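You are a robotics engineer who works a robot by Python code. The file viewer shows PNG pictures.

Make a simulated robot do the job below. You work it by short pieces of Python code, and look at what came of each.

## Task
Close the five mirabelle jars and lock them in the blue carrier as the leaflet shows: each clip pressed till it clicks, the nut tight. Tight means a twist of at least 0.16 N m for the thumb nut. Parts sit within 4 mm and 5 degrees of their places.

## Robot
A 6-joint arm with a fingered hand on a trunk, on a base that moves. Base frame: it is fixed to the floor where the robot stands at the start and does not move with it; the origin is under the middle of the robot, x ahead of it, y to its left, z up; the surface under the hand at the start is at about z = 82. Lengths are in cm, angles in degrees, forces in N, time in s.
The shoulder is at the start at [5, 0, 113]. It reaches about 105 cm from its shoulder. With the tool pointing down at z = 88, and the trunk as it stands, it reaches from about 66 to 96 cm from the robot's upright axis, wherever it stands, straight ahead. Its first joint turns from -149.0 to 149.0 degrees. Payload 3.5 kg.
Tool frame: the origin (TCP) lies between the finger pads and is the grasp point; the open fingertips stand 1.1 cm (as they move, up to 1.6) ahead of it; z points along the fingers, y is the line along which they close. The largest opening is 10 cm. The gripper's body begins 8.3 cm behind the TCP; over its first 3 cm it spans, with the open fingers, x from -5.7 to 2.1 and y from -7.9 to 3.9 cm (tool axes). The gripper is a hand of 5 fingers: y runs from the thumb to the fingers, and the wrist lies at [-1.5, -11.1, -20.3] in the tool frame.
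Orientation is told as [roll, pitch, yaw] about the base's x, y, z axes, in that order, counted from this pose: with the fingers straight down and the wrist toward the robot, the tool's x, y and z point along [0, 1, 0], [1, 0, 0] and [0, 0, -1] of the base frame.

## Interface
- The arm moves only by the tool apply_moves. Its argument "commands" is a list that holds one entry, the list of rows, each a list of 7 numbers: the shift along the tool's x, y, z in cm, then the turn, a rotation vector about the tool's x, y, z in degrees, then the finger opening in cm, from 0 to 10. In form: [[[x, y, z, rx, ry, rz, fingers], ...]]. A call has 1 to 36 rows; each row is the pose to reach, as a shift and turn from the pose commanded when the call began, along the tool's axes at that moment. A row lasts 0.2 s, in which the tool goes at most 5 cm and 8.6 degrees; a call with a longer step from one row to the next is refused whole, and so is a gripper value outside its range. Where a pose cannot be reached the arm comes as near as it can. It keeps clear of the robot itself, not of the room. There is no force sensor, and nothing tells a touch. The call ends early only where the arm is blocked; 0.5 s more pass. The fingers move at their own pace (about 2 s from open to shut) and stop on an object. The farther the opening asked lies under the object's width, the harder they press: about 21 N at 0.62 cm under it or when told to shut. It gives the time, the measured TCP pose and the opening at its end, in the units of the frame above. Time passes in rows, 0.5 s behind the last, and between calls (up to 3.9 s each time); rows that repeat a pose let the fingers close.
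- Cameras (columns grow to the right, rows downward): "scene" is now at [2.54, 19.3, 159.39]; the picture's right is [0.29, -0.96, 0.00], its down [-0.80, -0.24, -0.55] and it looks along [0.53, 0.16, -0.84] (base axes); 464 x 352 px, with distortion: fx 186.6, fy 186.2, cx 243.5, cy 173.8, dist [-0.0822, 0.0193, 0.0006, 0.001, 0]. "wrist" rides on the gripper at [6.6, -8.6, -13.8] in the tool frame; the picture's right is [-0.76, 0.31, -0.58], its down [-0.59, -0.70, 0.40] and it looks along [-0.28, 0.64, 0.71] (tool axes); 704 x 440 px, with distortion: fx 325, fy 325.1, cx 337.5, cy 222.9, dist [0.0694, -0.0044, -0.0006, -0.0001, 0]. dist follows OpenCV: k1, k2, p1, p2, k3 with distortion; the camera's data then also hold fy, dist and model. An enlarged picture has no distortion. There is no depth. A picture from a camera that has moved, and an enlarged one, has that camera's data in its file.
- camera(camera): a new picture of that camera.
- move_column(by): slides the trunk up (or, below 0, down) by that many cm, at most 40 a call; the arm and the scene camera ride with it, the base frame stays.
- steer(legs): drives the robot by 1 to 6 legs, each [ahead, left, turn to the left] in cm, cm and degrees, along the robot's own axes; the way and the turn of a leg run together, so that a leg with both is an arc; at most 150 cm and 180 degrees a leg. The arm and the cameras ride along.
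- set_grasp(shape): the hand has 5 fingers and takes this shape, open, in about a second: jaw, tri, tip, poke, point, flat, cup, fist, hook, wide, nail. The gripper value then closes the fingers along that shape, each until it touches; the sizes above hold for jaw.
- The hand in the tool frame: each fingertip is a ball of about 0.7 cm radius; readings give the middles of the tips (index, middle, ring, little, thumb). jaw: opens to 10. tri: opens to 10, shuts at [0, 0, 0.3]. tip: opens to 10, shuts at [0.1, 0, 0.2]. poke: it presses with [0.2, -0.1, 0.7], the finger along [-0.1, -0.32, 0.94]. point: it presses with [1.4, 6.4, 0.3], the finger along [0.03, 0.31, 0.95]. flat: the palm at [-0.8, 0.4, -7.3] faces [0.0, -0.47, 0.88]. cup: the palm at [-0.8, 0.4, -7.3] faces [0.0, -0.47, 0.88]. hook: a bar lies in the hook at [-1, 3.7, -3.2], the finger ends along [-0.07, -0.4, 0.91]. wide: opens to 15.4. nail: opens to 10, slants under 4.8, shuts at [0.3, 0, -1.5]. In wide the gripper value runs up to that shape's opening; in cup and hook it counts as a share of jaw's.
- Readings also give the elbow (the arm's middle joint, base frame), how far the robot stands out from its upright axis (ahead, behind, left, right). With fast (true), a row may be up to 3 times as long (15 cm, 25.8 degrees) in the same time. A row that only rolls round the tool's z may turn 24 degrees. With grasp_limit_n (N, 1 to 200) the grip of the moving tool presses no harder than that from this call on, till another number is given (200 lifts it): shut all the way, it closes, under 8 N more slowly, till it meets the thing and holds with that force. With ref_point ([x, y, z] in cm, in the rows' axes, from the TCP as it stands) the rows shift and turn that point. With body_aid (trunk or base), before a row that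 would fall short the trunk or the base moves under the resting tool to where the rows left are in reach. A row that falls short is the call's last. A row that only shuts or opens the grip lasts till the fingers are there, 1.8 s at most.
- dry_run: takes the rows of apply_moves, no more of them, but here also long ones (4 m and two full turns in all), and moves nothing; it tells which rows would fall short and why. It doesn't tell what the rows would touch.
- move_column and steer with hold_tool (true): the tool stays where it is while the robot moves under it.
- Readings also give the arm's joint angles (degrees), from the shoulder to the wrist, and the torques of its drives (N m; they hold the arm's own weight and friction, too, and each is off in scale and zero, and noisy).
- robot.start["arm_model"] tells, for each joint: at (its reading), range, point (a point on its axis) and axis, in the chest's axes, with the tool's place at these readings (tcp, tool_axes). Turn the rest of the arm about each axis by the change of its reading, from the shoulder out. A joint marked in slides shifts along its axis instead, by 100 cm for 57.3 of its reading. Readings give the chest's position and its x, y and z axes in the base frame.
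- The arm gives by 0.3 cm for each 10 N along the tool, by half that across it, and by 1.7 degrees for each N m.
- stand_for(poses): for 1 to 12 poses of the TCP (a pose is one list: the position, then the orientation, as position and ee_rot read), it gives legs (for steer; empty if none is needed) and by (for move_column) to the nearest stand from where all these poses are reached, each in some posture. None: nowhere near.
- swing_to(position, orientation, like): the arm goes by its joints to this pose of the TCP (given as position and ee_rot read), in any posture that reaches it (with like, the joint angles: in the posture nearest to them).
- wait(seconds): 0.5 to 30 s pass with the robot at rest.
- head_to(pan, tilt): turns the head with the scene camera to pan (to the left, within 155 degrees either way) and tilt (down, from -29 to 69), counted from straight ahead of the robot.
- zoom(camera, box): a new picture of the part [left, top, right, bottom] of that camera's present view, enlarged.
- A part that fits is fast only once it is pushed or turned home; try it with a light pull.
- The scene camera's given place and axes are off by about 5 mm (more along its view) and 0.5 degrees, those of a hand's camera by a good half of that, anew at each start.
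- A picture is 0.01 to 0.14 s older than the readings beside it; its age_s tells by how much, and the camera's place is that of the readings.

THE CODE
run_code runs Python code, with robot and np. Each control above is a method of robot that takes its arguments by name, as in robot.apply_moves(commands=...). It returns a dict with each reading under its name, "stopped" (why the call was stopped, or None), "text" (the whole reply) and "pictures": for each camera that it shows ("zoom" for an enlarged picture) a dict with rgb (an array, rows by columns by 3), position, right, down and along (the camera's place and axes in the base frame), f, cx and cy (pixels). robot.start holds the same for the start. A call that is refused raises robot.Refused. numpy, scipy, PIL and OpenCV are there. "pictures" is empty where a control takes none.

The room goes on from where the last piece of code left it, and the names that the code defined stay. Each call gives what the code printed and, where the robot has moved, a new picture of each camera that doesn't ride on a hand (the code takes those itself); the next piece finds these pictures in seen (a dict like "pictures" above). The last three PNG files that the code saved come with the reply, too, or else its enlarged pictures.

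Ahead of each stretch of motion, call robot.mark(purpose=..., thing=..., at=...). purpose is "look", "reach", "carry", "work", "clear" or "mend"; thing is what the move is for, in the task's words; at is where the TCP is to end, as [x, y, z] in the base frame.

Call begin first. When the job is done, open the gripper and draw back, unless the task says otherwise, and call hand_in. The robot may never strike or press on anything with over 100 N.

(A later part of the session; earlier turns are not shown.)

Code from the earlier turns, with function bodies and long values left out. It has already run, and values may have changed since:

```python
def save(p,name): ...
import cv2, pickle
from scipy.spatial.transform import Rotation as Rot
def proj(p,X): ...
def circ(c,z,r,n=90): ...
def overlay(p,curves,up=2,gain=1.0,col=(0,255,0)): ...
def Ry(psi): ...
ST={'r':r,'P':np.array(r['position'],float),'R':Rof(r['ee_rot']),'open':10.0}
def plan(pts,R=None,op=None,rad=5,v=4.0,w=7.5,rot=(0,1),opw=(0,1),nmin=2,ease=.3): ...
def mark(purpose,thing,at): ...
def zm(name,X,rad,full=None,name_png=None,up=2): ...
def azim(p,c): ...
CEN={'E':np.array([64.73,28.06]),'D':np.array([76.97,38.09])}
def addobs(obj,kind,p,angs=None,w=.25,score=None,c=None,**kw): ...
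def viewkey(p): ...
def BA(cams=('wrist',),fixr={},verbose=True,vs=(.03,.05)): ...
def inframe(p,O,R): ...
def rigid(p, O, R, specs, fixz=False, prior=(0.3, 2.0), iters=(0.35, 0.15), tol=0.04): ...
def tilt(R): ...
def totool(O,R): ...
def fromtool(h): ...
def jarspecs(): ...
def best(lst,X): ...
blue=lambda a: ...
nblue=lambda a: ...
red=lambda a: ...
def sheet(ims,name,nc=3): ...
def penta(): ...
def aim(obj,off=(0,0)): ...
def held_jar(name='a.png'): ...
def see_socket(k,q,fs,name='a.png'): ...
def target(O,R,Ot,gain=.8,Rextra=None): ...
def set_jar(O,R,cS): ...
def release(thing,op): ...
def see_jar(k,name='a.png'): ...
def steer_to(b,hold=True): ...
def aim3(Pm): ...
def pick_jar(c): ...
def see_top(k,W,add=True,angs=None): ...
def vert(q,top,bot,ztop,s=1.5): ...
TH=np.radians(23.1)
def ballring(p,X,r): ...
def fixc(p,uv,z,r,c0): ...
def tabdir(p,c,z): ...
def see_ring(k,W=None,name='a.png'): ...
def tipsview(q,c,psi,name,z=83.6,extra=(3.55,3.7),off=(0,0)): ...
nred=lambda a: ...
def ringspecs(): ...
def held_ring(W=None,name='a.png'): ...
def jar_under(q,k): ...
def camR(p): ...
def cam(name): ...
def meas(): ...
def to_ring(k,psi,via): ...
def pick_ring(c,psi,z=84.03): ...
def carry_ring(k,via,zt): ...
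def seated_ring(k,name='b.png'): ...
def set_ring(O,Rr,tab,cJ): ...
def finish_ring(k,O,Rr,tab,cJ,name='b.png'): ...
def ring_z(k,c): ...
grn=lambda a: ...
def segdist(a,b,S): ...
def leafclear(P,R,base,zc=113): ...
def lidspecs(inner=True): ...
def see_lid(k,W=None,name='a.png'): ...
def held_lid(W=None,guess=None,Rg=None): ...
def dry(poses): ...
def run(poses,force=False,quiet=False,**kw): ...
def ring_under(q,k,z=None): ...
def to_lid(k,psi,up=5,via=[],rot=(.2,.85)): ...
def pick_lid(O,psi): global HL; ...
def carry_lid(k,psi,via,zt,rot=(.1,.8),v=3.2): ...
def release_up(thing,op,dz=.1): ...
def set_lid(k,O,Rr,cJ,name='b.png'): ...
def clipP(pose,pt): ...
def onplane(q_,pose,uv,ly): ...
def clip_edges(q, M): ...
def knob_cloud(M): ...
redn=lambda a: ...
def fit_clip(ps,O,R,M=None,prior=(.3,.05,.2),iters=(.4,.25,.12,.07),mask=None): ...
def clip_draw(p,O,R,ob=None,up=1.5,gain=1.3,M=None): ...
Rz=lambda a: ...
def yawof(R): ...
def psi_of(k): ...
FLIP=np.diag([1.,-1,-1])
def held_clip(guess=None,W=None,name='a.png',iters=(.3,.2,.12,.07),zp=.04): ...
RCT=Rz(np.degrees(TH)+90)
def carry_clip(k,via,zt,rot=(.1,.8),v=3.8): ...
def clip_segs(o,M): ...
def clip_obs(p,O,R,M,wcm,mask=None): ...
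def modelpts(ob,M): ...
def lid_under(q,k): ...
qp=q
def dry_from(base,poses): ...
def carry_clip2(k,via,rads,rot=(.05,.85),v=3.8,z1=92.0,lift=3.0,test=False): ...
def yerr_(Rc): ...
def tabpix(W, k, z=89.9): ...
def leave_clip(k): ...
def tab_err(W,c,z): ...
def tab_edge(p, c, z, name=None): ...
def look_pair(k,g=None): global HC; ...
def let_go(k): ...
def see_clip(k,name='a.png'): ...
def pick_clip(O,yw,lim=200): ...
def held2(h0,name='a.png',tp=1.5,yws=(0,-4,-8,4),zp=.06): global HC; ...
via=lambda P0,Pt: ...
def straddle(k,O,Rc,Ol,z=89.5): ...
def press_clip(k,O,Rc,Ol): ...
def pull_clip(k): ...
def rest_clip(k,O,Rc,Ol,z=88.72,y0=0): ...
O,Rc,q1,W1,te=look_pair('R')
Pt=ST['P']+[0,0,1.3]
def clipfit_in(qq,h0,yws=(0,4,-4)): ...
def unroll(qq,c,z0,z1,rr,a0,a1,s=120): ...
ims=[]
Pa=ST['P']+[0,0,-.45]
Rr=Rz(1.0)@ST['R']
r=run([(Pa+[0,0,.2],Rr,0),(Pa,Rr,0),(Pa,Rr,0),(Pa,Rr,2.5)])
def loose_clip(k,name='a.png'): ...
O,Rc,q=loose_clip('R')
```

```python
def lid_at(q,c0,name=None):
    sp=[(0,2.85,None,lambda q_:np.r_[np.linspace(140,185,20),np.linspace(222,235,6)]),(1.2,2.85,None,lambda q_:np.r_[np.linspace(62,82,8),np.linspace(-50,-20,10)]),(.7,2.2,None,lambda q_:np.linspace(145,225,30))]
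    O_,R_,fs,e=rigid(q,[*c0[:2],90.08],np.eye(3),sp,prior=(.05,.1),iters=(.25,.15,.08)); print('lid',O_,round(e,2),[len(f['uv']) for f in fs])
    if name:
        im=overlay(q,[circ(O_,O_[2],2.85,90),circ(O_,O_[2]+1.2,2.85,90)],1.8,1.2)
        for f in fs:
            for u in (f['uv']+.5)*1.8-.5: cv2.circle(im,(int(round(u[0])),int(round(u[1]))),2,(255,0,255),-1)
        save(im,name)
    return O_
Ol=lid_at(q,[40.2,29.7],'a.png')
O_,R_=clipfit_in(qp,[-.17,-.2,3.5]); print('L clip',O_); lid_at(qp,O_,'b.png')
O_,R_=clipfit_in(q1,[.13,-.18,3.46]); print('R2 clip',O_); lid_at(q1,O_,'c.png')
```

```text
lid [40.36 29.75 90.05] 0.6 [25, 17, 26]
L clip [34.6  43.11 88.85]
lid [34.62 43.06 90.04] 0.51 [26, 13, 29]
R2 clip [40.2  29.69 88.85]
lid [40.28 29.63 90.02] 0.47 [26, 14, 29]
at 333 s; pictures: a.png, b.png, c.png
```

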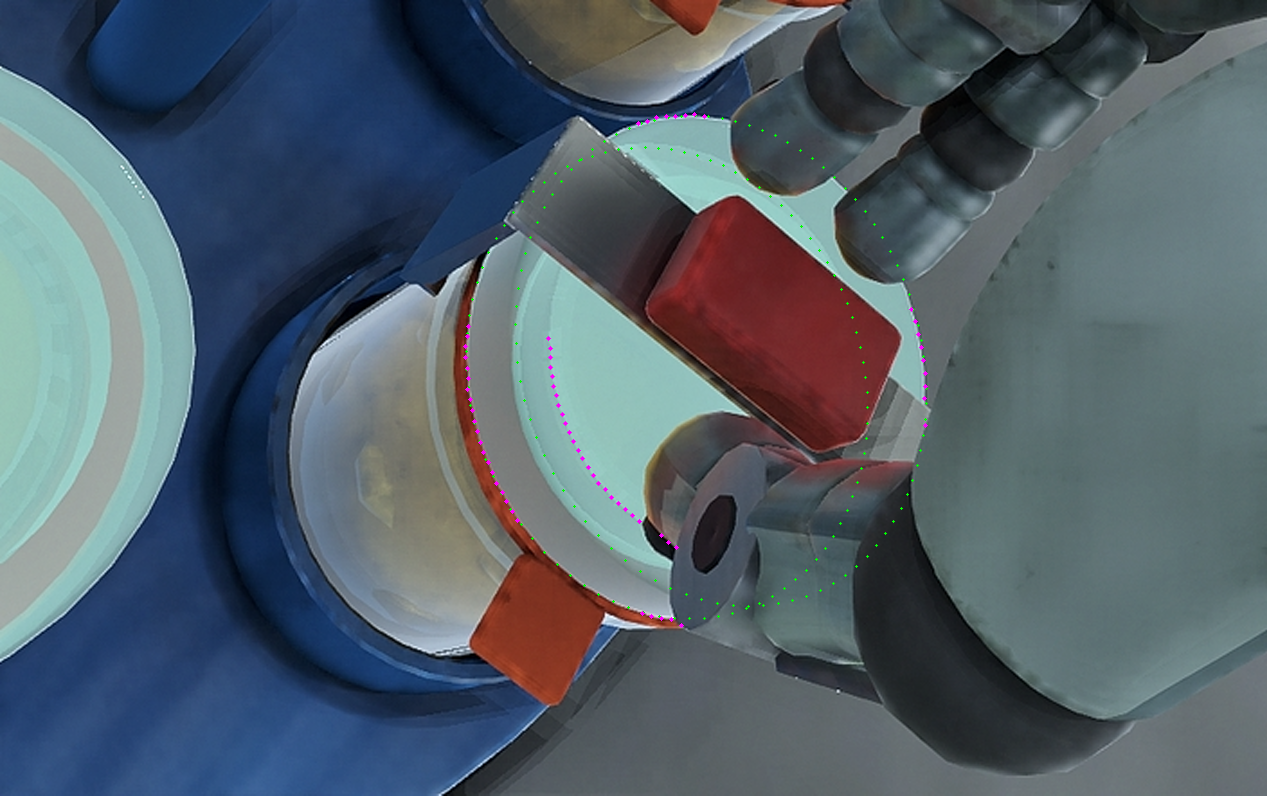

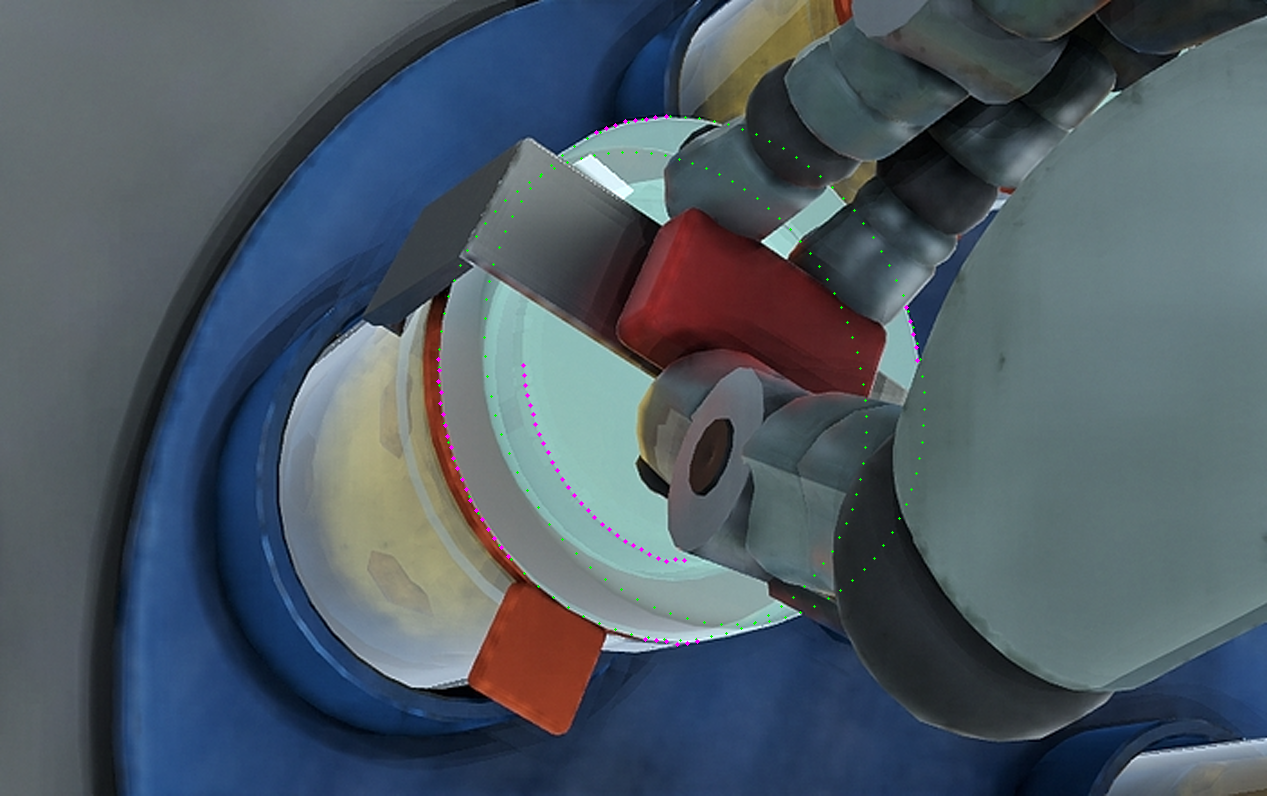

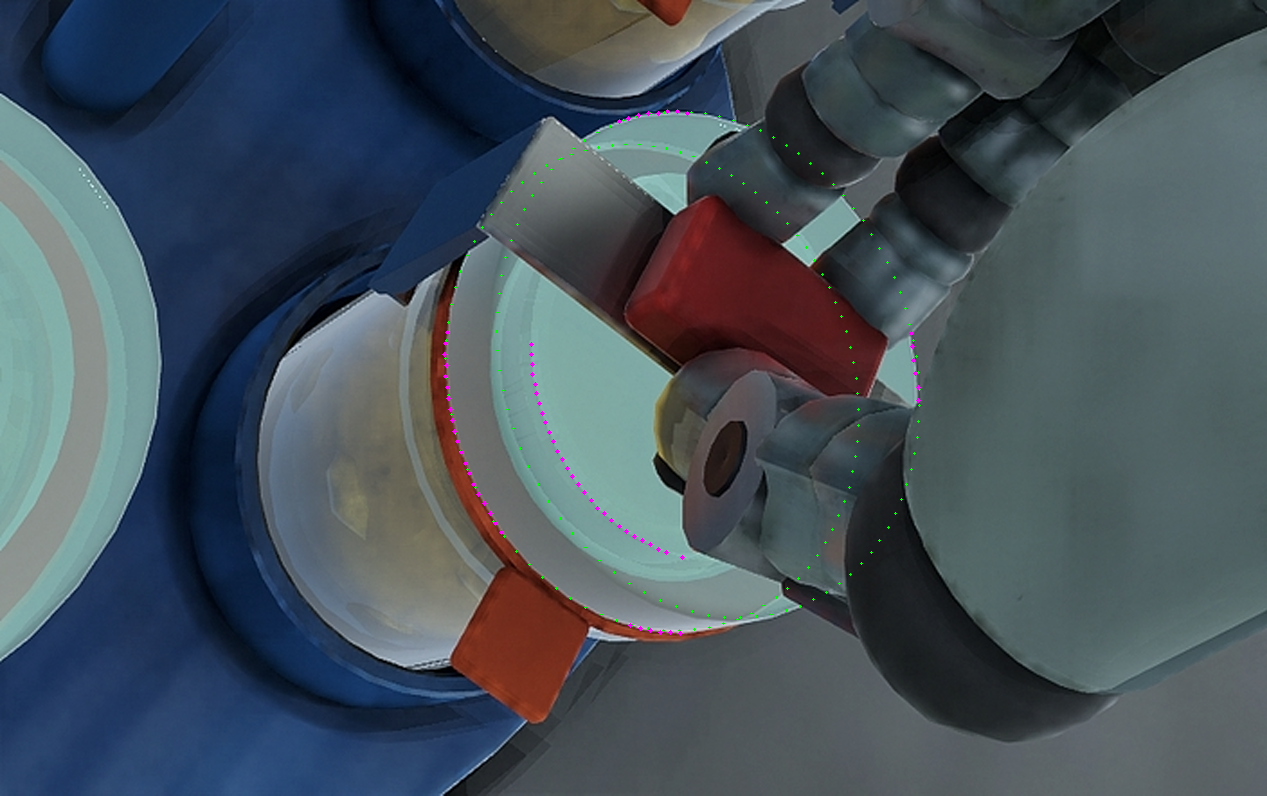

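```python
Pm,Rm=meas(); Rt=Ry(yerr_(Rc)-.3)
Pt=aim3(O-Rt@np.array([-.18,-.2,3.64])); print(Pt-ST['P'])
mark('mend','clip',Pt)
r=run([(Pt+[0,0,.1],Rt,2.5),(Pt,Rt,2.5),(Pt,Rt,2.5),(Pt,Rt,0),(Pt,Rt,0)])
HC=(np.array([-.18,-.22,3.62]),FLIP)
O,Rc,q,W,te=look_pair('R'); Ol=lid_at(q,O); print(r['fingertips'])
```

```text
[0.04 0.31 0.13]
t 334.6 pos [40.42, 30.2, 92.55] rot [0.0, 0.0, 23.5] open 1.34 | cmd [40.4  30.08 92.55] [ 0.    0.   23.49] | stop None q [-29.0, 89.8, 0.0, 1.1, -4.1, -53.0, 6.8] tq [0.23, 14.02, -0.65, -0.09, -0.04, 0.89, -0.1] zc 113.01
clip [40.28 29.8  88.92] yaw err -6.9 tilt [ 0.53 -0.2 ] 0.98 43 in tool [-0.22 -0.32  3.56] [0.43 0.38 7.31]
tab (array([ 0. , -1.8]), np.float64(4.4), np.float64(1.22))
lid [40.2  29.71 90.06] 0.46 [26, 13, 26]
[[0.8, 1.25, 0.29], [-0.87, 1.0, 0.39], [-2.26, -1.72, -4.33], [-3.32, -1.6, -4.98], [0.13, -1.51, 0.18]]
at 335 s; pictures: scene, a.png
```

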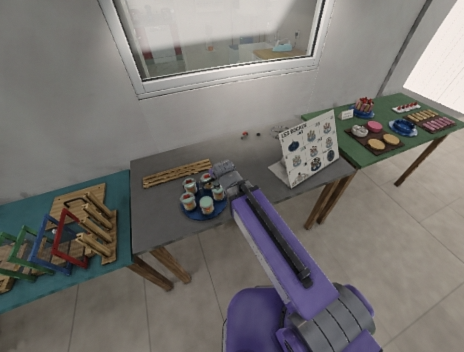

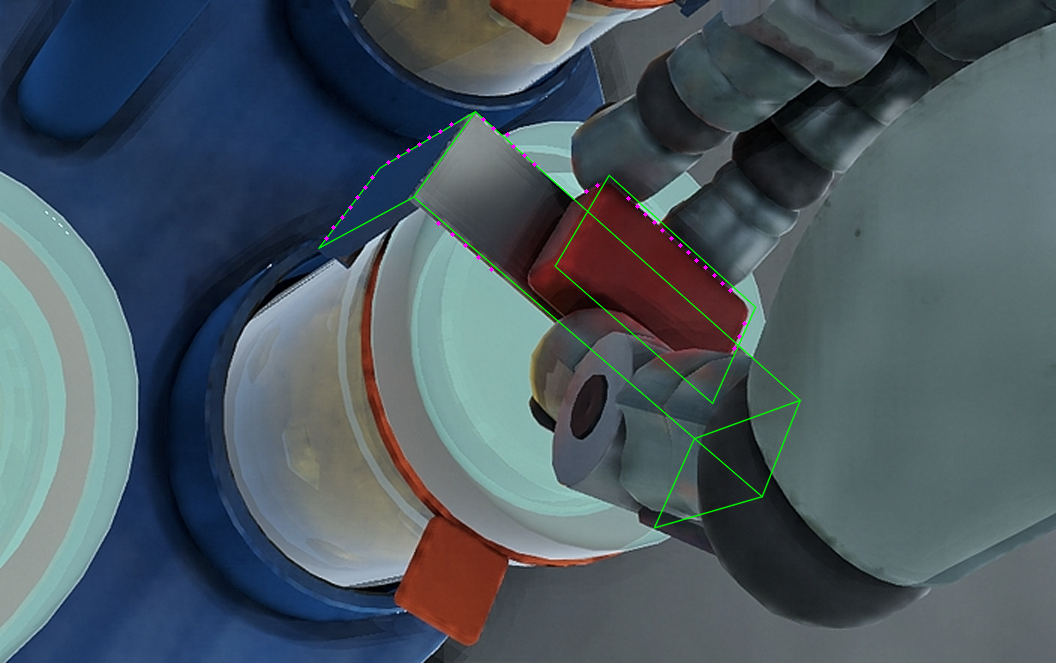

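```python
Pt=ST['P']+[0,0,2.8]; mark('mend','clip',Pt)
r=run(plan([Pt],Rz(3)@ST['R'],v=1.0,rot=(.2,1)))
O,Rc,q,W=held2(HC[0],yws=(0,4,8,-4)); Ol,fs=lid_under(q,'R'); print(r['fingertips'])
```

```text
t 335.8 pos [40.31, 30.0, 95.26] rot [0.0, 0.2, 26.6] open 0.95 | cmd [40.4  30.08 95.35] [ 0.    0.   26.49] | stop None q [-28.3, 93.1, 0.0, 1.1, -1.2, -56.1, 2.1] tq [0.66, 14.01, 0.27, 1.34, 0.11, 0.85, -0.19] zc 113.01
clip [40.34 29.69 91.85] yaw err -2.7 tilt [0.8  0.12] 0.98 43 in tool [-0.21 -0.2   3.52] [0.68 0.22 6.11]
lid [40.09 29.6  89.77] 1.53 [11, 44] was [40.03 29.98]
[[0.78, 1.18, 0.3], [-0.73, 0.95, 0.28], [-2.32, -1.98, -5.35], [-3.16, -1.76, -6.23], [0.08, -1.42, 0.26]]
at 336 s; pictures: scene, a.png
```

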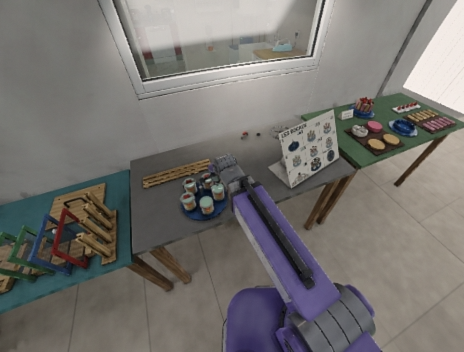

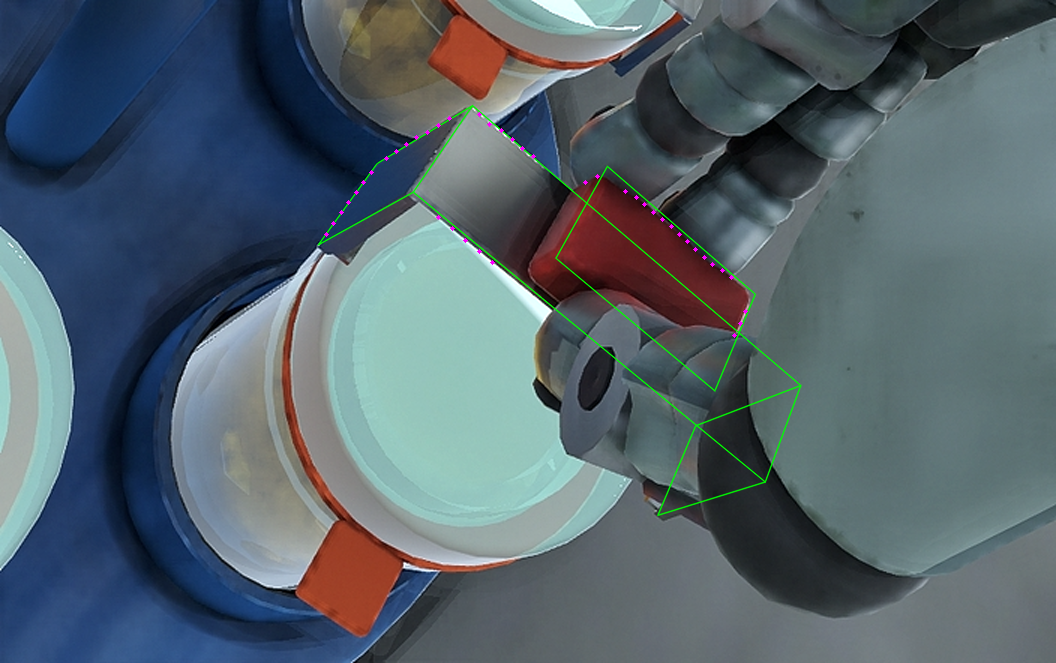

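```python
CEN['tR']=np.array([40.25,29.72]); Ol,fs=lid_under(q,'R')
def rest_clip(k,O,Rc,Ol,z=88.75,y0=0):
    Pt,Rt=target(O,Rc,[*Ol[:2],z],Rextra=Rz(y0-yerr_(Rc)))
    mark('work','clip',Pt)
    r=run(plan([[Pt[0],Pt[1],ST['P'][2]-.3],Pt],Rt,v=.6,rad=.2,rot=(0,.3)))
    O,Rc,q,W,te=look_pair(k)
    try: Ol2=lid_at(q,O)
    except Exception as e: Ol2=Ol
    return O,Rc,Ol2,te
assert abs(Ol[2]-90.08)<.12
O,Rc,Ol,te=rest_clip('R',O,Rc,Ol,y0=-.3); print(ST['r']['fingertips'])
```

```text
lid [40.27 29.63 90.29] 0.62 [24, 8, 42] was [40.25 29.72]
Traceback (most recent call last):
  File "code141", line 10, in <module>
    assert abs(Ol[2]-90.08)<.12
           ^^^^^^^^^^^^^^^^^^^^
AssertionError
at 336 s; pictures: none, as the robot has not moved
```

```python
print(meas()[0],ST['r']['position'])
im=overlay(q,[circ(Ol,Ol[2],2.85,90),circ(Ol,Ol[2]+1.07,2.85,90)],1.8,1.2)
for f in fs:
    for u in (f['uv']+.5)*1.8-.5: cv2.circle(im,(int(round(u[0])),int(round(u[1]))),2,(255,0,255),-1)
save(im,'a.png')
pz=zm('wrist',[38.5,30.5,89.5],3.0,W); save(overlay(pz,[],1.8,1.3),'b.png')
S=cam('scene'); pz2=zm('scene',[40.2,29.7,90],5,S); save(overlay(pz2,[],2,1.3),'c.png')
```

```text
[40.43 29.97 95.37] [40.31, 30.0, 95.26]
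at 336 s; pictures: a.png, b.png, c.png
```

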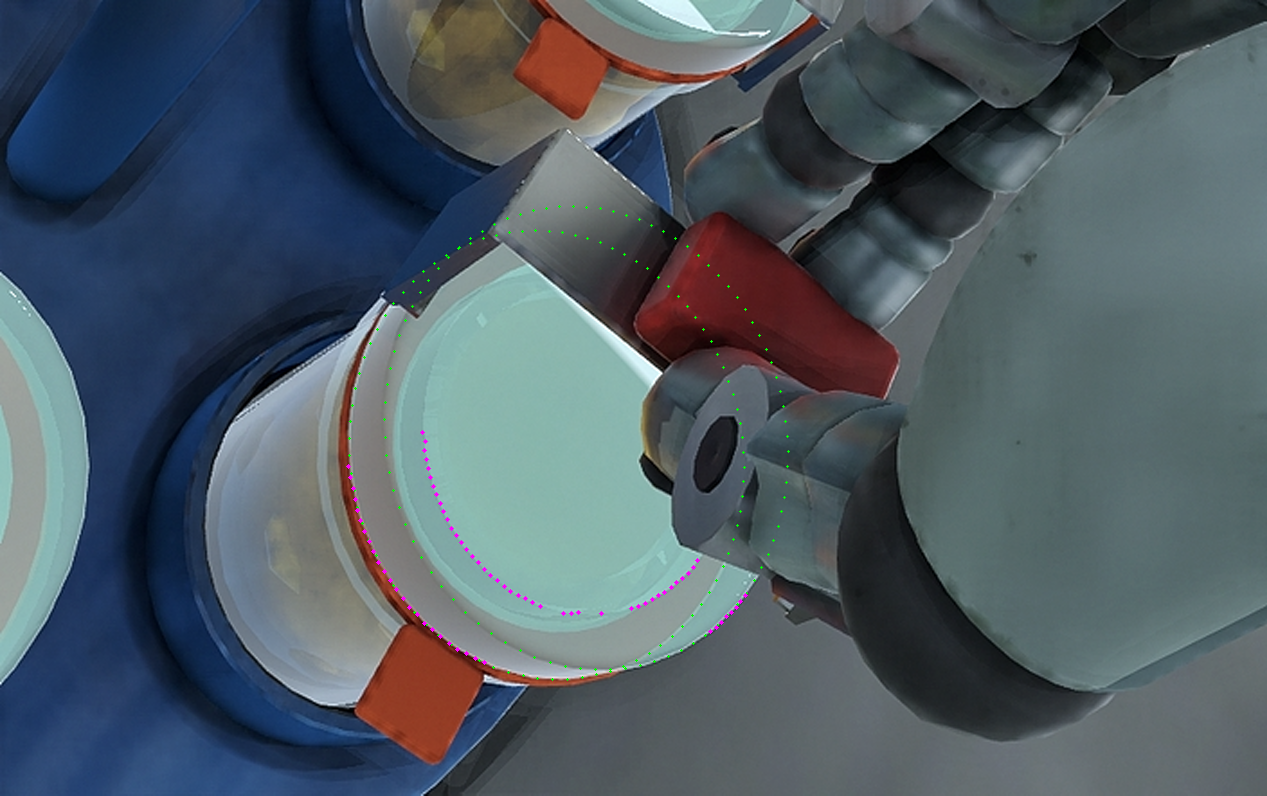

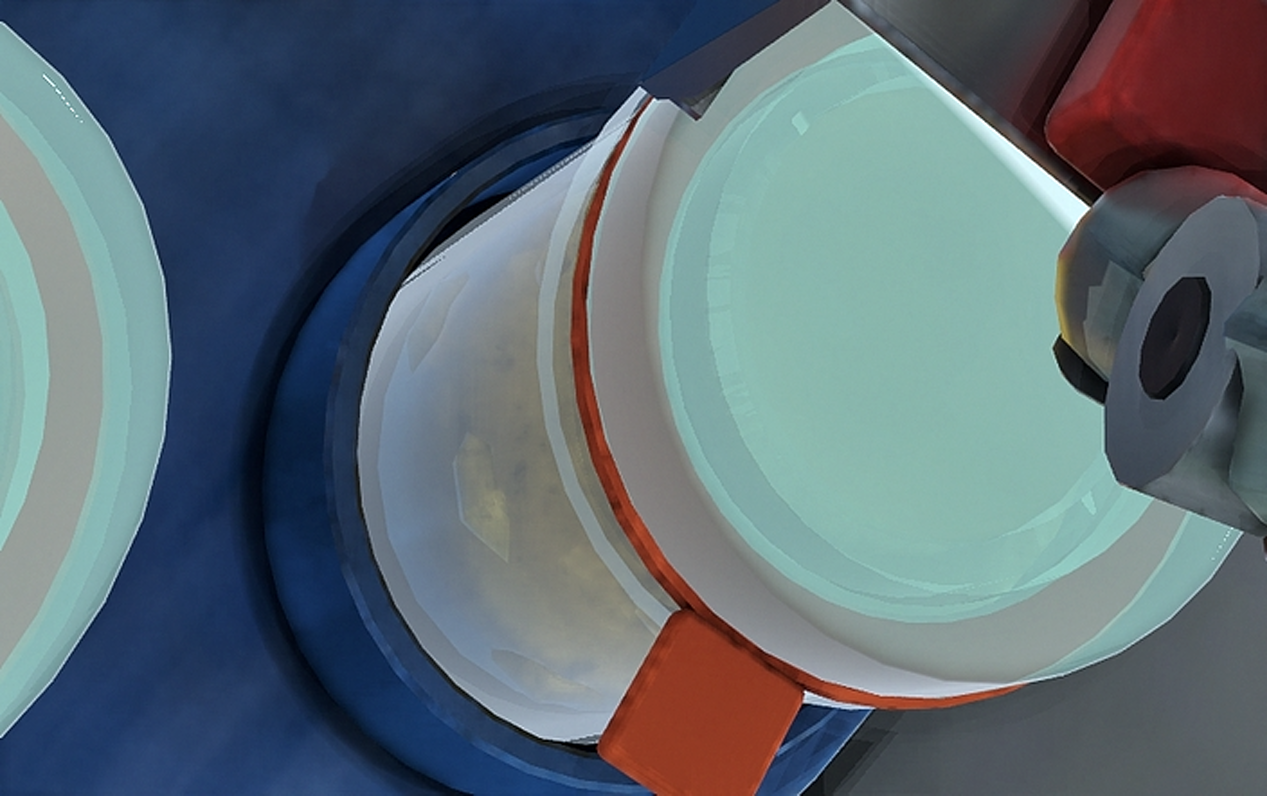

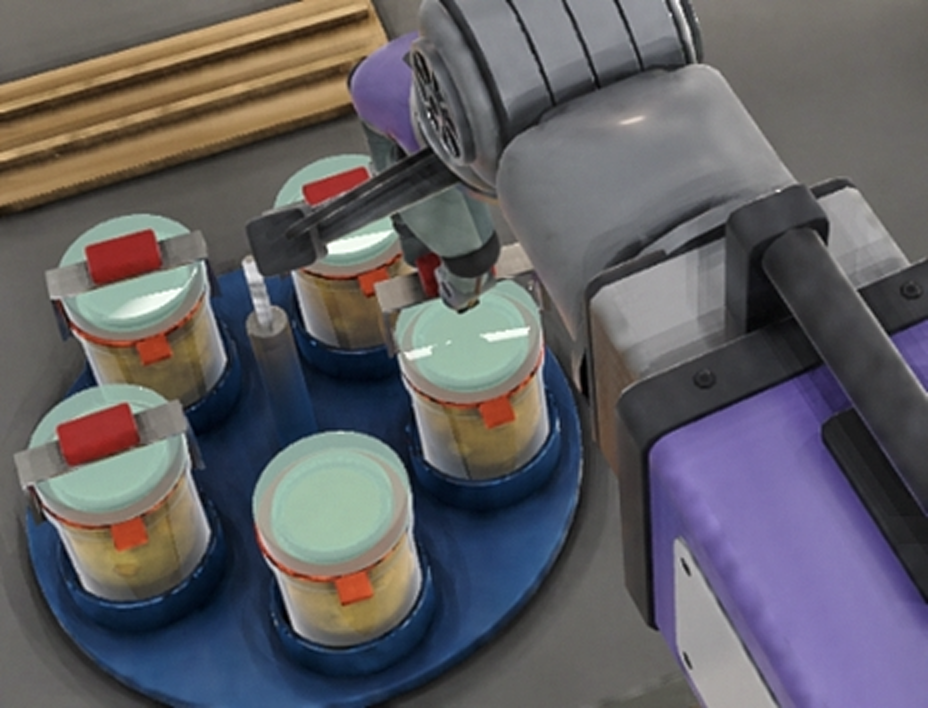

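```python
O,Rc,Ol,te=rest_clip('R',O,Rc,Ol,y0=-.3); print(ST['r']['fingertips'])
```

```text
t 337.4 pos [40.32, 30.05, 92.41] rot [0.2, -0.7, 28.6] open 1.0 | cmd [40.28 30.02 92.24] [-0.2  -0.61 28.86] | stop None q [-27.8, 89.5, 0.0, 0.9, 0.9, -51.8, -1.2] tq [0.76, 11.59, -0.45, 0.25, 0.05, 0.54, -0.2] zc 113.02
clip [40.13 29.77 88.86] yaw err 0.8 tilt [ 0.14 -0.6 ] 0.98 42 in tool [-0.18 -0.3   3.52] [0.5  0.35 4.7 ]
tab (array([ 0. , -1.5]), np.float64(-2.3), np.float64(1.21))
lid [40.14 29.77 90.01] 0.5 [26, 12, 30]
[[0.78, 1.18, 0.3], [-0.73, 0.95, 0.28], [-2.32, -1.95, -5.57], [-3.22, -1.71, -6.35], [0.03, -1.41, 0.18]]
at 337 s; pictures: scene, a.png
```

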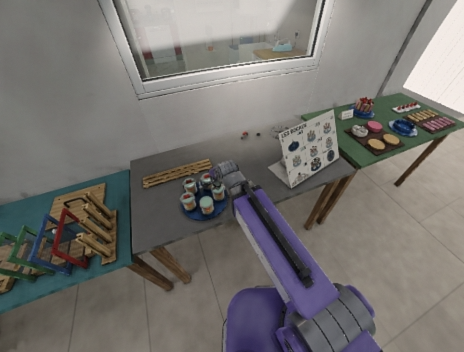

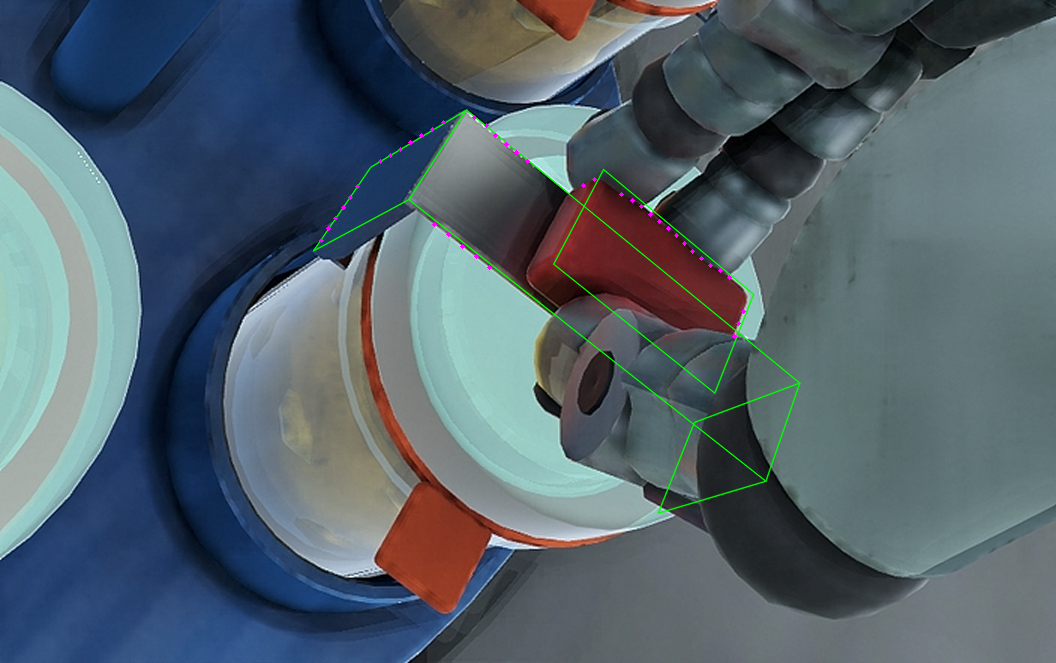

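```python
def press_pull(k,d=.85,up=.62):
    Pt=ST['P']+[0,0,-d]; mark('work','clip',Pt)
    r=run(plan([Pt],v=.35,ease=0)); print(r['fingertips'])
    O1,Rc,q1,W1,te=look_pair(k); l1=lid_at(q1,O1); save(overlay(q1,[],1.5,1.3),'b.png')
    Pt=ST['P']+[0,0,d+up]; mark('work','clip',Pt)
    r=run(plan([Pt],v=.5,ease=0))
    O,Rc,q,W,te=look_pair(k)
    return O,Rc,q,te
O,Rc,q,te=press_pull('R')
```

```text
t 338.5 pos [40.29, 29.92, 92.27] rot [0.0, -0.9, 28.7] open 1.0 | cmd [40.28 30.02 91.39] [-0.2  -0.61 28.86] | stop None q [-27.8, 89.4, 0.0, 0.9, 0.8, -51.5, -1.2] tq [-1.09, -0.79, -0.02, -0.07, 0.11, -1.8, -0.19] zc 112.94
[[0.78, 1.18, 0.3], [-0.66, 0.94, 0.49], [-2.32, -1.95, -5.57], [-3.22, -1.71, -6.35], [0.06, -1.31, 0.21]]
clip [40.2  29.78 88.87] yaw err 0.4 tilt [-0.27 -0.87] 0.98 43 in tool [-0.11 -0.22  3.48] [0.25 0.57 5.18]
tab (array([-0.,  0.]), np.float64(-1.8), np.float64(1.22))
lid [40.18 29.79 90.08] 0.45 [26, 13, 30]
t 339.6 pos [40.28, 30.08, 92.78] rot [0.1, -0.7, 28.7] open 0.92 | cmd [40.28 30.02 92.86] [-0.2  -0.61 28.86] | stop None q [-27.8, 90.0, 0.0, 0.9, 0.8, -52.4, -1.2] tq [0.39, 14.26, -0.3, -0.5, 0.17, 0.89, -0.15] zc 112.96
clip [40.01 29.95 89.33] yaw err -0.0 tilt [ 1.92 -1.71] 0.96 42 in tool [ 0.03 -0.34  3.5 ] [1.66 2.24 5.61]
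tab (array([-1.5, -2.4]), np.float64(-5.9), np.float64(1.18))
at 340 s; pictures: scene, b.png, a.png
```

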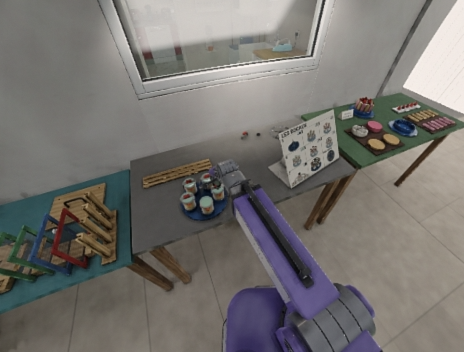

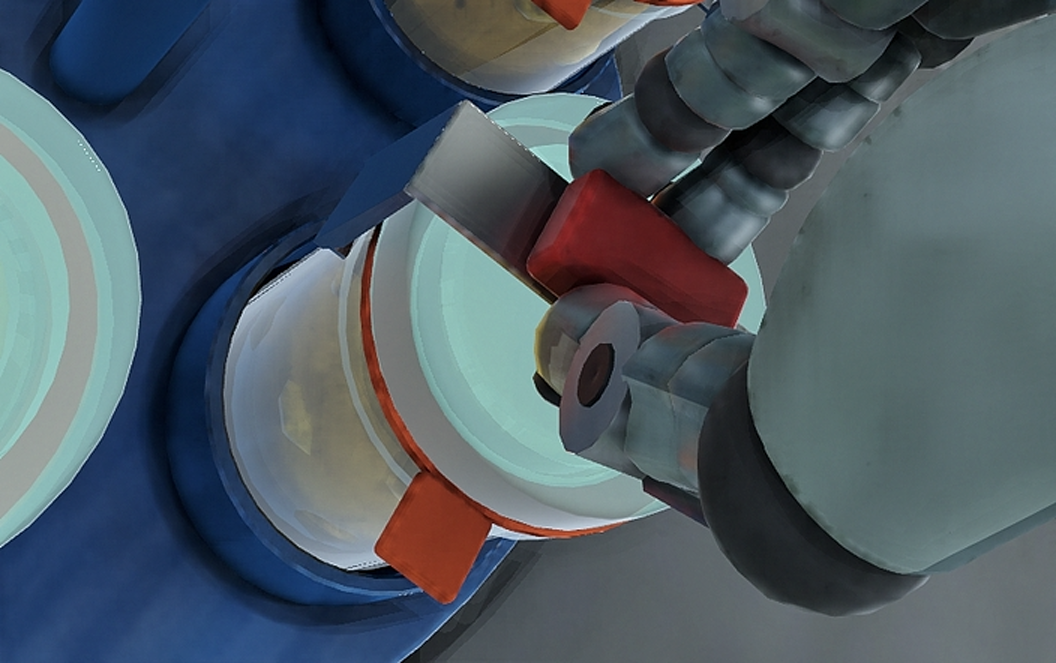

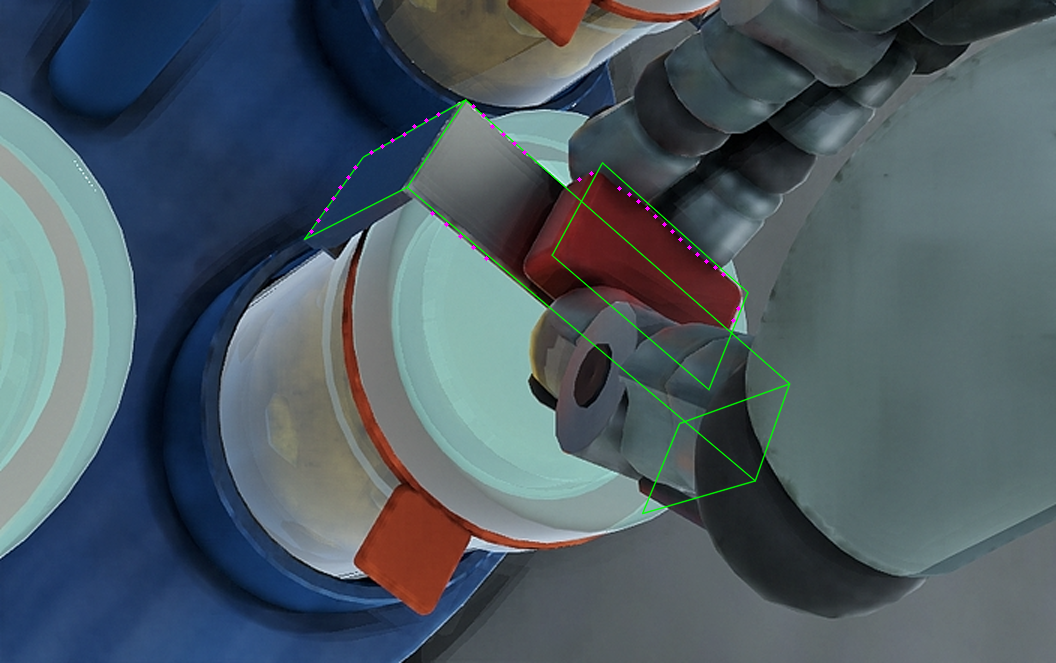

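```python
Pt=ST['P']+[0,0,2.6]; mark('mend','clip',Pt)
r=run(plan([Pt],v=1.0))
O,Rc,q,W=held2(HC[0],yws=(0,4,8,-4)); Ol,fs=lid_under(q,'R'); print(r['fingertips'])
P,R=meas(); pz=zm('wrist',O+Rc@[3.0,0,.4],1.0,W); save(overlay(pz,[],1.5,1.6),'b.png')
```

```text
t 340.9 pos [40.36, 30.07, 95.45] rot [0.1, -0.7, 28.7] open 1.03 | cmd [40.28 30.02 95.46] [-0.2  -0.61 28.86] | stop None q [-27.7, 93.1, 0.0, 0.9, 0.8, -55.4, -1.2] tq [-0.17, 13.76, -0.11, 1.0, 0.06, 0.87, -0.13] zc 112.97
clip [40.13 29.8  91.9 ] yaw err -2.3 tilt [ 1.46 -0.56] 1.0 42 in tool [-0.13 -0.34  3.52] [1.71 0.98 7.92]
lid [39.99 29.87 90.11] 0.34 [24, 8, 42] was [40.25 29.72]
[[0.84, 1.29, 0.31], [-1.07, 1.0, 0.33], [-2.32, -1.95, -5.57], [-3.22, -1.71, -6.35], [0.05, -1.46, 0.18]]
at 341 s; pictures: scene, a.png, b.png
```

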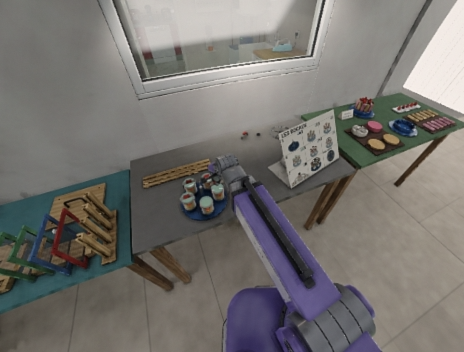

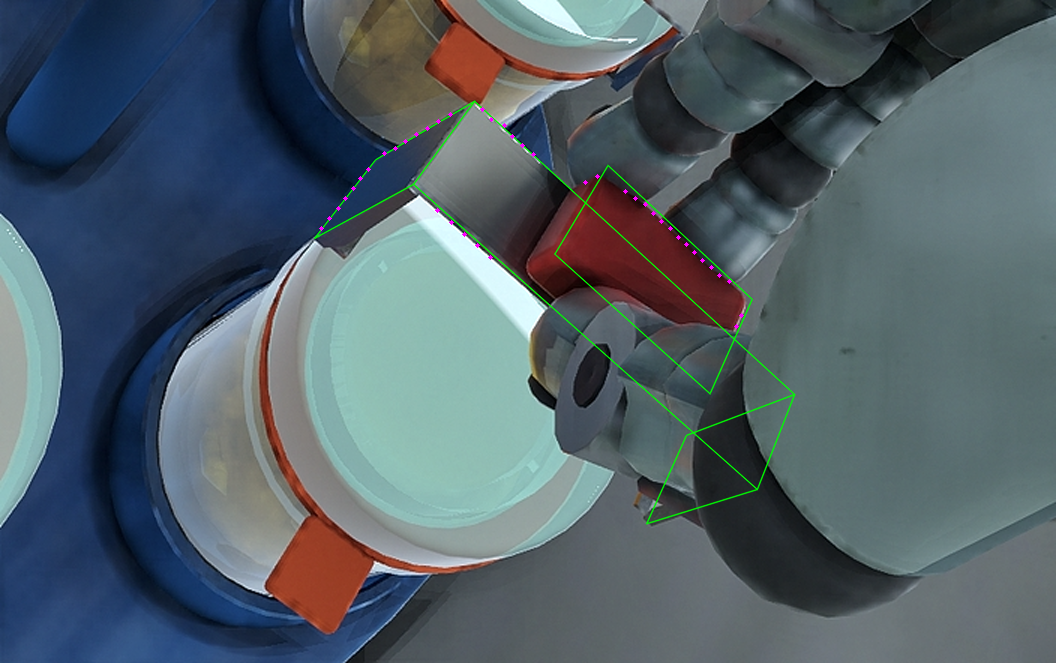

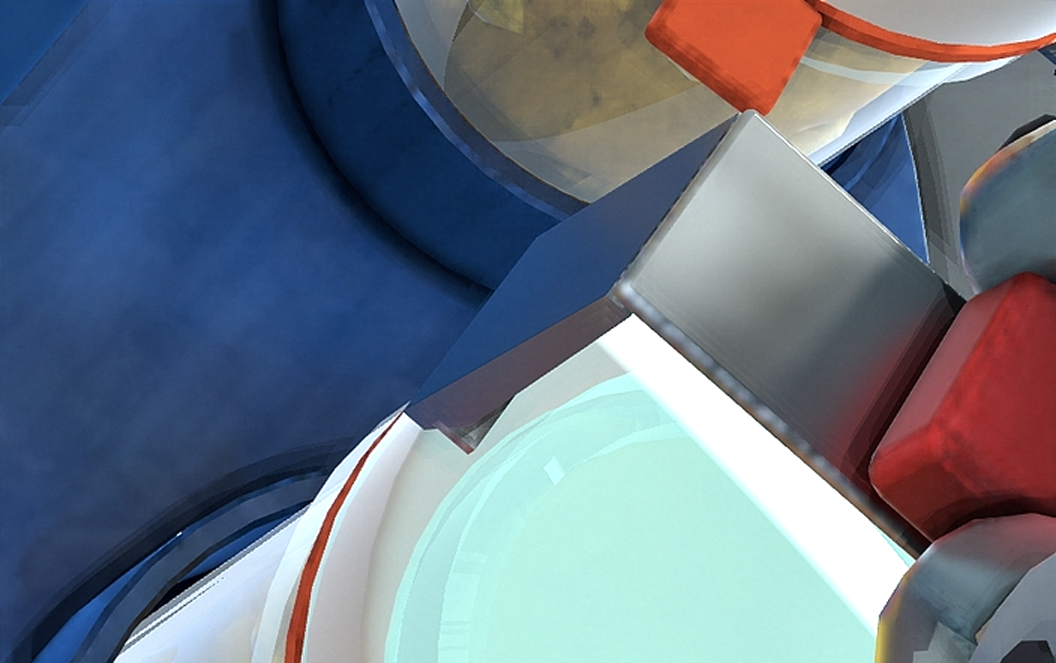

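```python
Pt,Rt=target(O,Rc,[*Ol[:2],88.78],Rextra=Rz(-1.0-yerr_(Rc)))
mark('work','clip',Pt)
r=run(plan([[Pt[0],Pt[1],ST['P'][2]-.2],Pt],Rt,v=.35,rad=.15,rot=(0,.2),ease=.15))
O,Rc,q,W,te=look_pair('R'); Ol=lid_at(q,O)
pz0=zm('wrist',O+Rc@[3.0,0,.4],1.0,W); save(overlay(pz0,[],1.5,1.6),'b.png')
```

```text
t 343.4 pos [40.15, 30.21, 92.33] rot [-1.2, -1.4, 30.0] open 1.0 | cmd [40.07 30.12 92.35] [-1.16 -1.42 30.2 ] | stop None q [-28.2, 89.4, 0.0, 0.7, 0.3, -51.0, -2.4] tq [-0.75, 12.29, -0.46, -0.79, 0.1, 0.43, 0.0] zc 112.98
clip [40.09 29.75 88.81] yaw err 4.3 tilt [-1.01 -0.05] 1.0 43 in tool [-0.23 -0.31  3.52] [0.49 0.69 2.57]
tab (array([1.7, 1.7]), np.float64(0.3), np.float64(1.22))
lid [40.14 29.67 89.97] 0.56 [26, 12, 29]
at 343 s; pictures: scene, a.png, b.png
```

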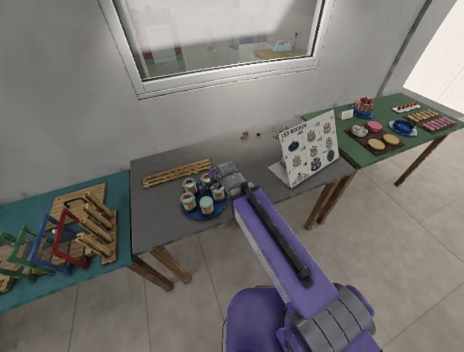

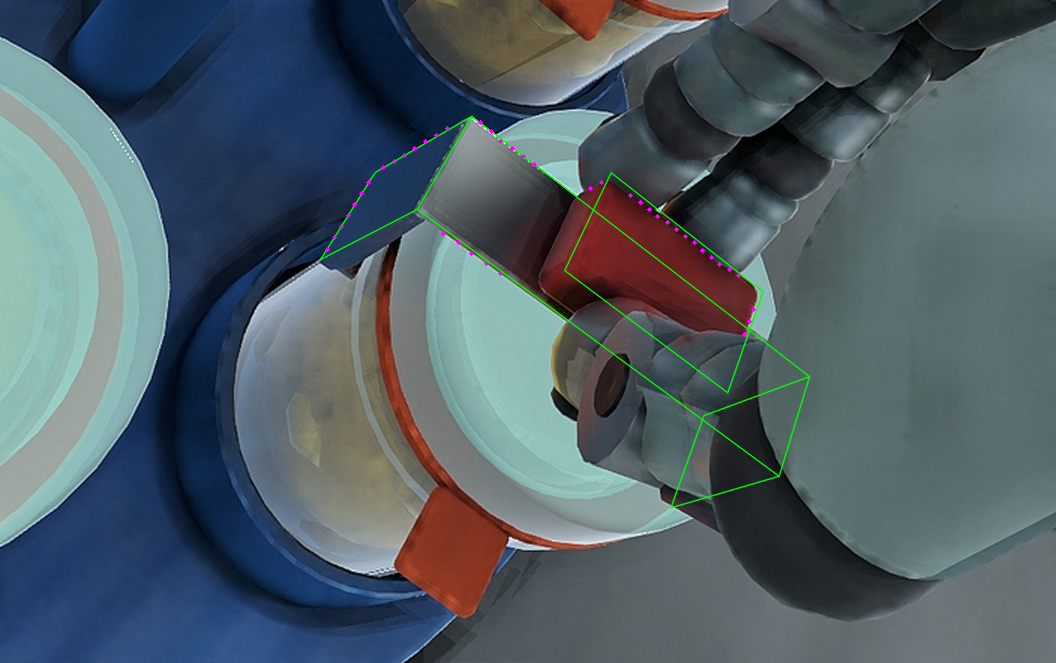

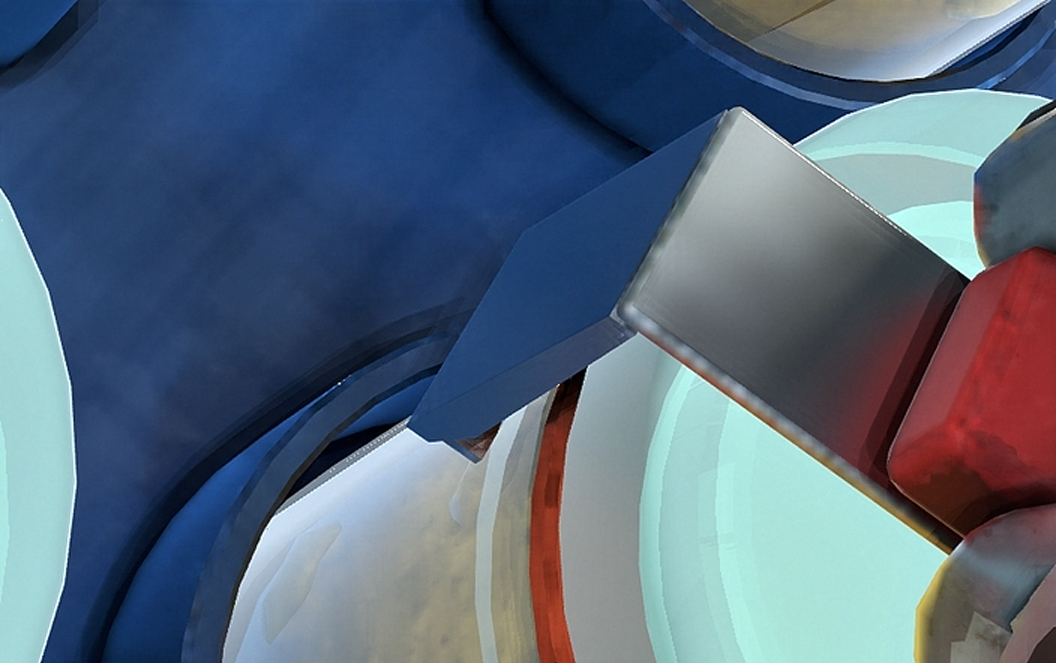

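```python
Pa=ST['P'].copy(); Ra=ST['R'].copy(); mark('work','clip',Pa)
Rb=Rot.from_rotvec(np.cross(Rc[:,2],[0,0,1.])*.7).as_matrix()@Rz(-3.6)@Ra
r=run(plan([Pa+[0,0,-.08]],Rb,v=.05,ease=0))
O,Rc,q,W,te=look_pair('R'); Ol=lid_at(q,O)
```

```text
t 344.1 pos [40.2, 30.23, 92.39] rot [-1.0, -0.8, 26.7] open 0.93 | cmd [40.07 30.12 92.27] [-0.87 -0.77 26.59] | stop None q [-28.9, 89.6, 0.0, 0.8, -2.6, -51.8, 2.7] tq [-1.05, 11.46, -0.21, -0.38, 0.1, 0.23, -0.01] zc 112.97
clip [40.09 29.79 88.99] yaw err 6.6 tilt [ 0.58 -0.34] 0.98 42 in tool [-0.23 -0.3   3.5 ] [ 1.17  1.64 -3.01]
tab (array([2. , 2.1]), np.float64(0.7), np.float64(1.23))
lid [40.17 29.7  90.13] 0.55 [26, 14, 30]
at 344 s; pictures: scene, a.png
```

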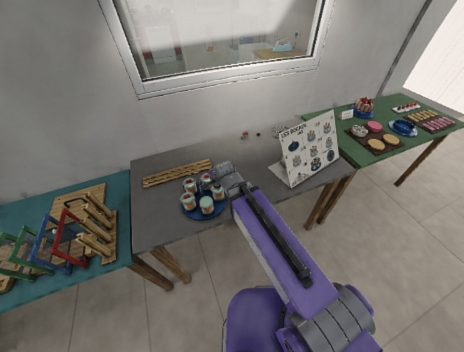

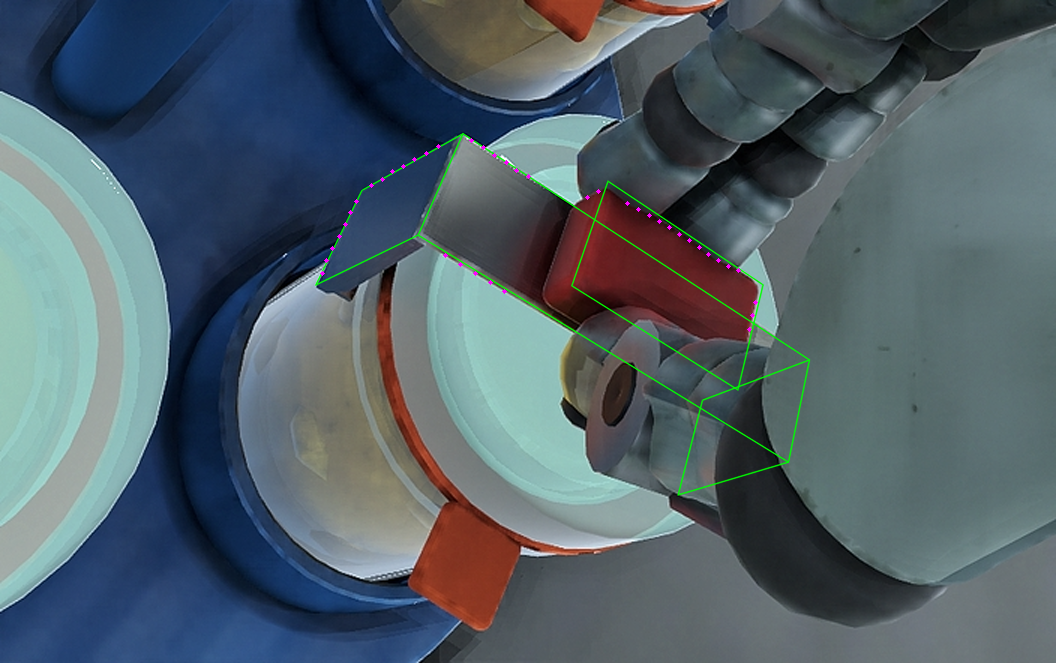

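```python
Pa=ST['P'].copy(); Ra=ST['R'].copy(); mark('work','clip',Pa)
r=run([(Pa+[0.02,-.02,.08],Rz(-2.7)@Ra,0),(Pa+[0.04,-.04,.08],Rz(-5.4)@Ra,0),(Pa+[0.04,-.04,-.05],Rz(-5.4)@Ra,0)])
O,Rc,q,W,te=look_pair('R'); Ol=lid_at(q,O)
```

```text
t 345.1 pos [40.21, 30.1, 92.41] rot [-1.3, -1.2, 21.4] open 1.0 | cmd [40.11 30.08 92.22] [-0.87 -0.77 21.19] | stop None q [-30.1, 89.5, 0.0, 0.8, -7.9, -52.0, 11.0] tq [-0.8, 9.28, -0.22, -0.6, 0.12, -0.13, -0.04] zc 112.98
clip [40.11 29.86 88.79] yaw err 2.7 tilt [ 0.54 -0.67] 0.98 42 in tool [-0.11 -0.29  3.52] [ 1.38  2.13 -4.42]
tab (array([1.8, 2.1]), np.float64(-0.9), np.float64(1.23))
lid [40.15 29.75 89.91] 0.64 [26, 16, 30]
at 345 s; pictures: scene, a.png
```

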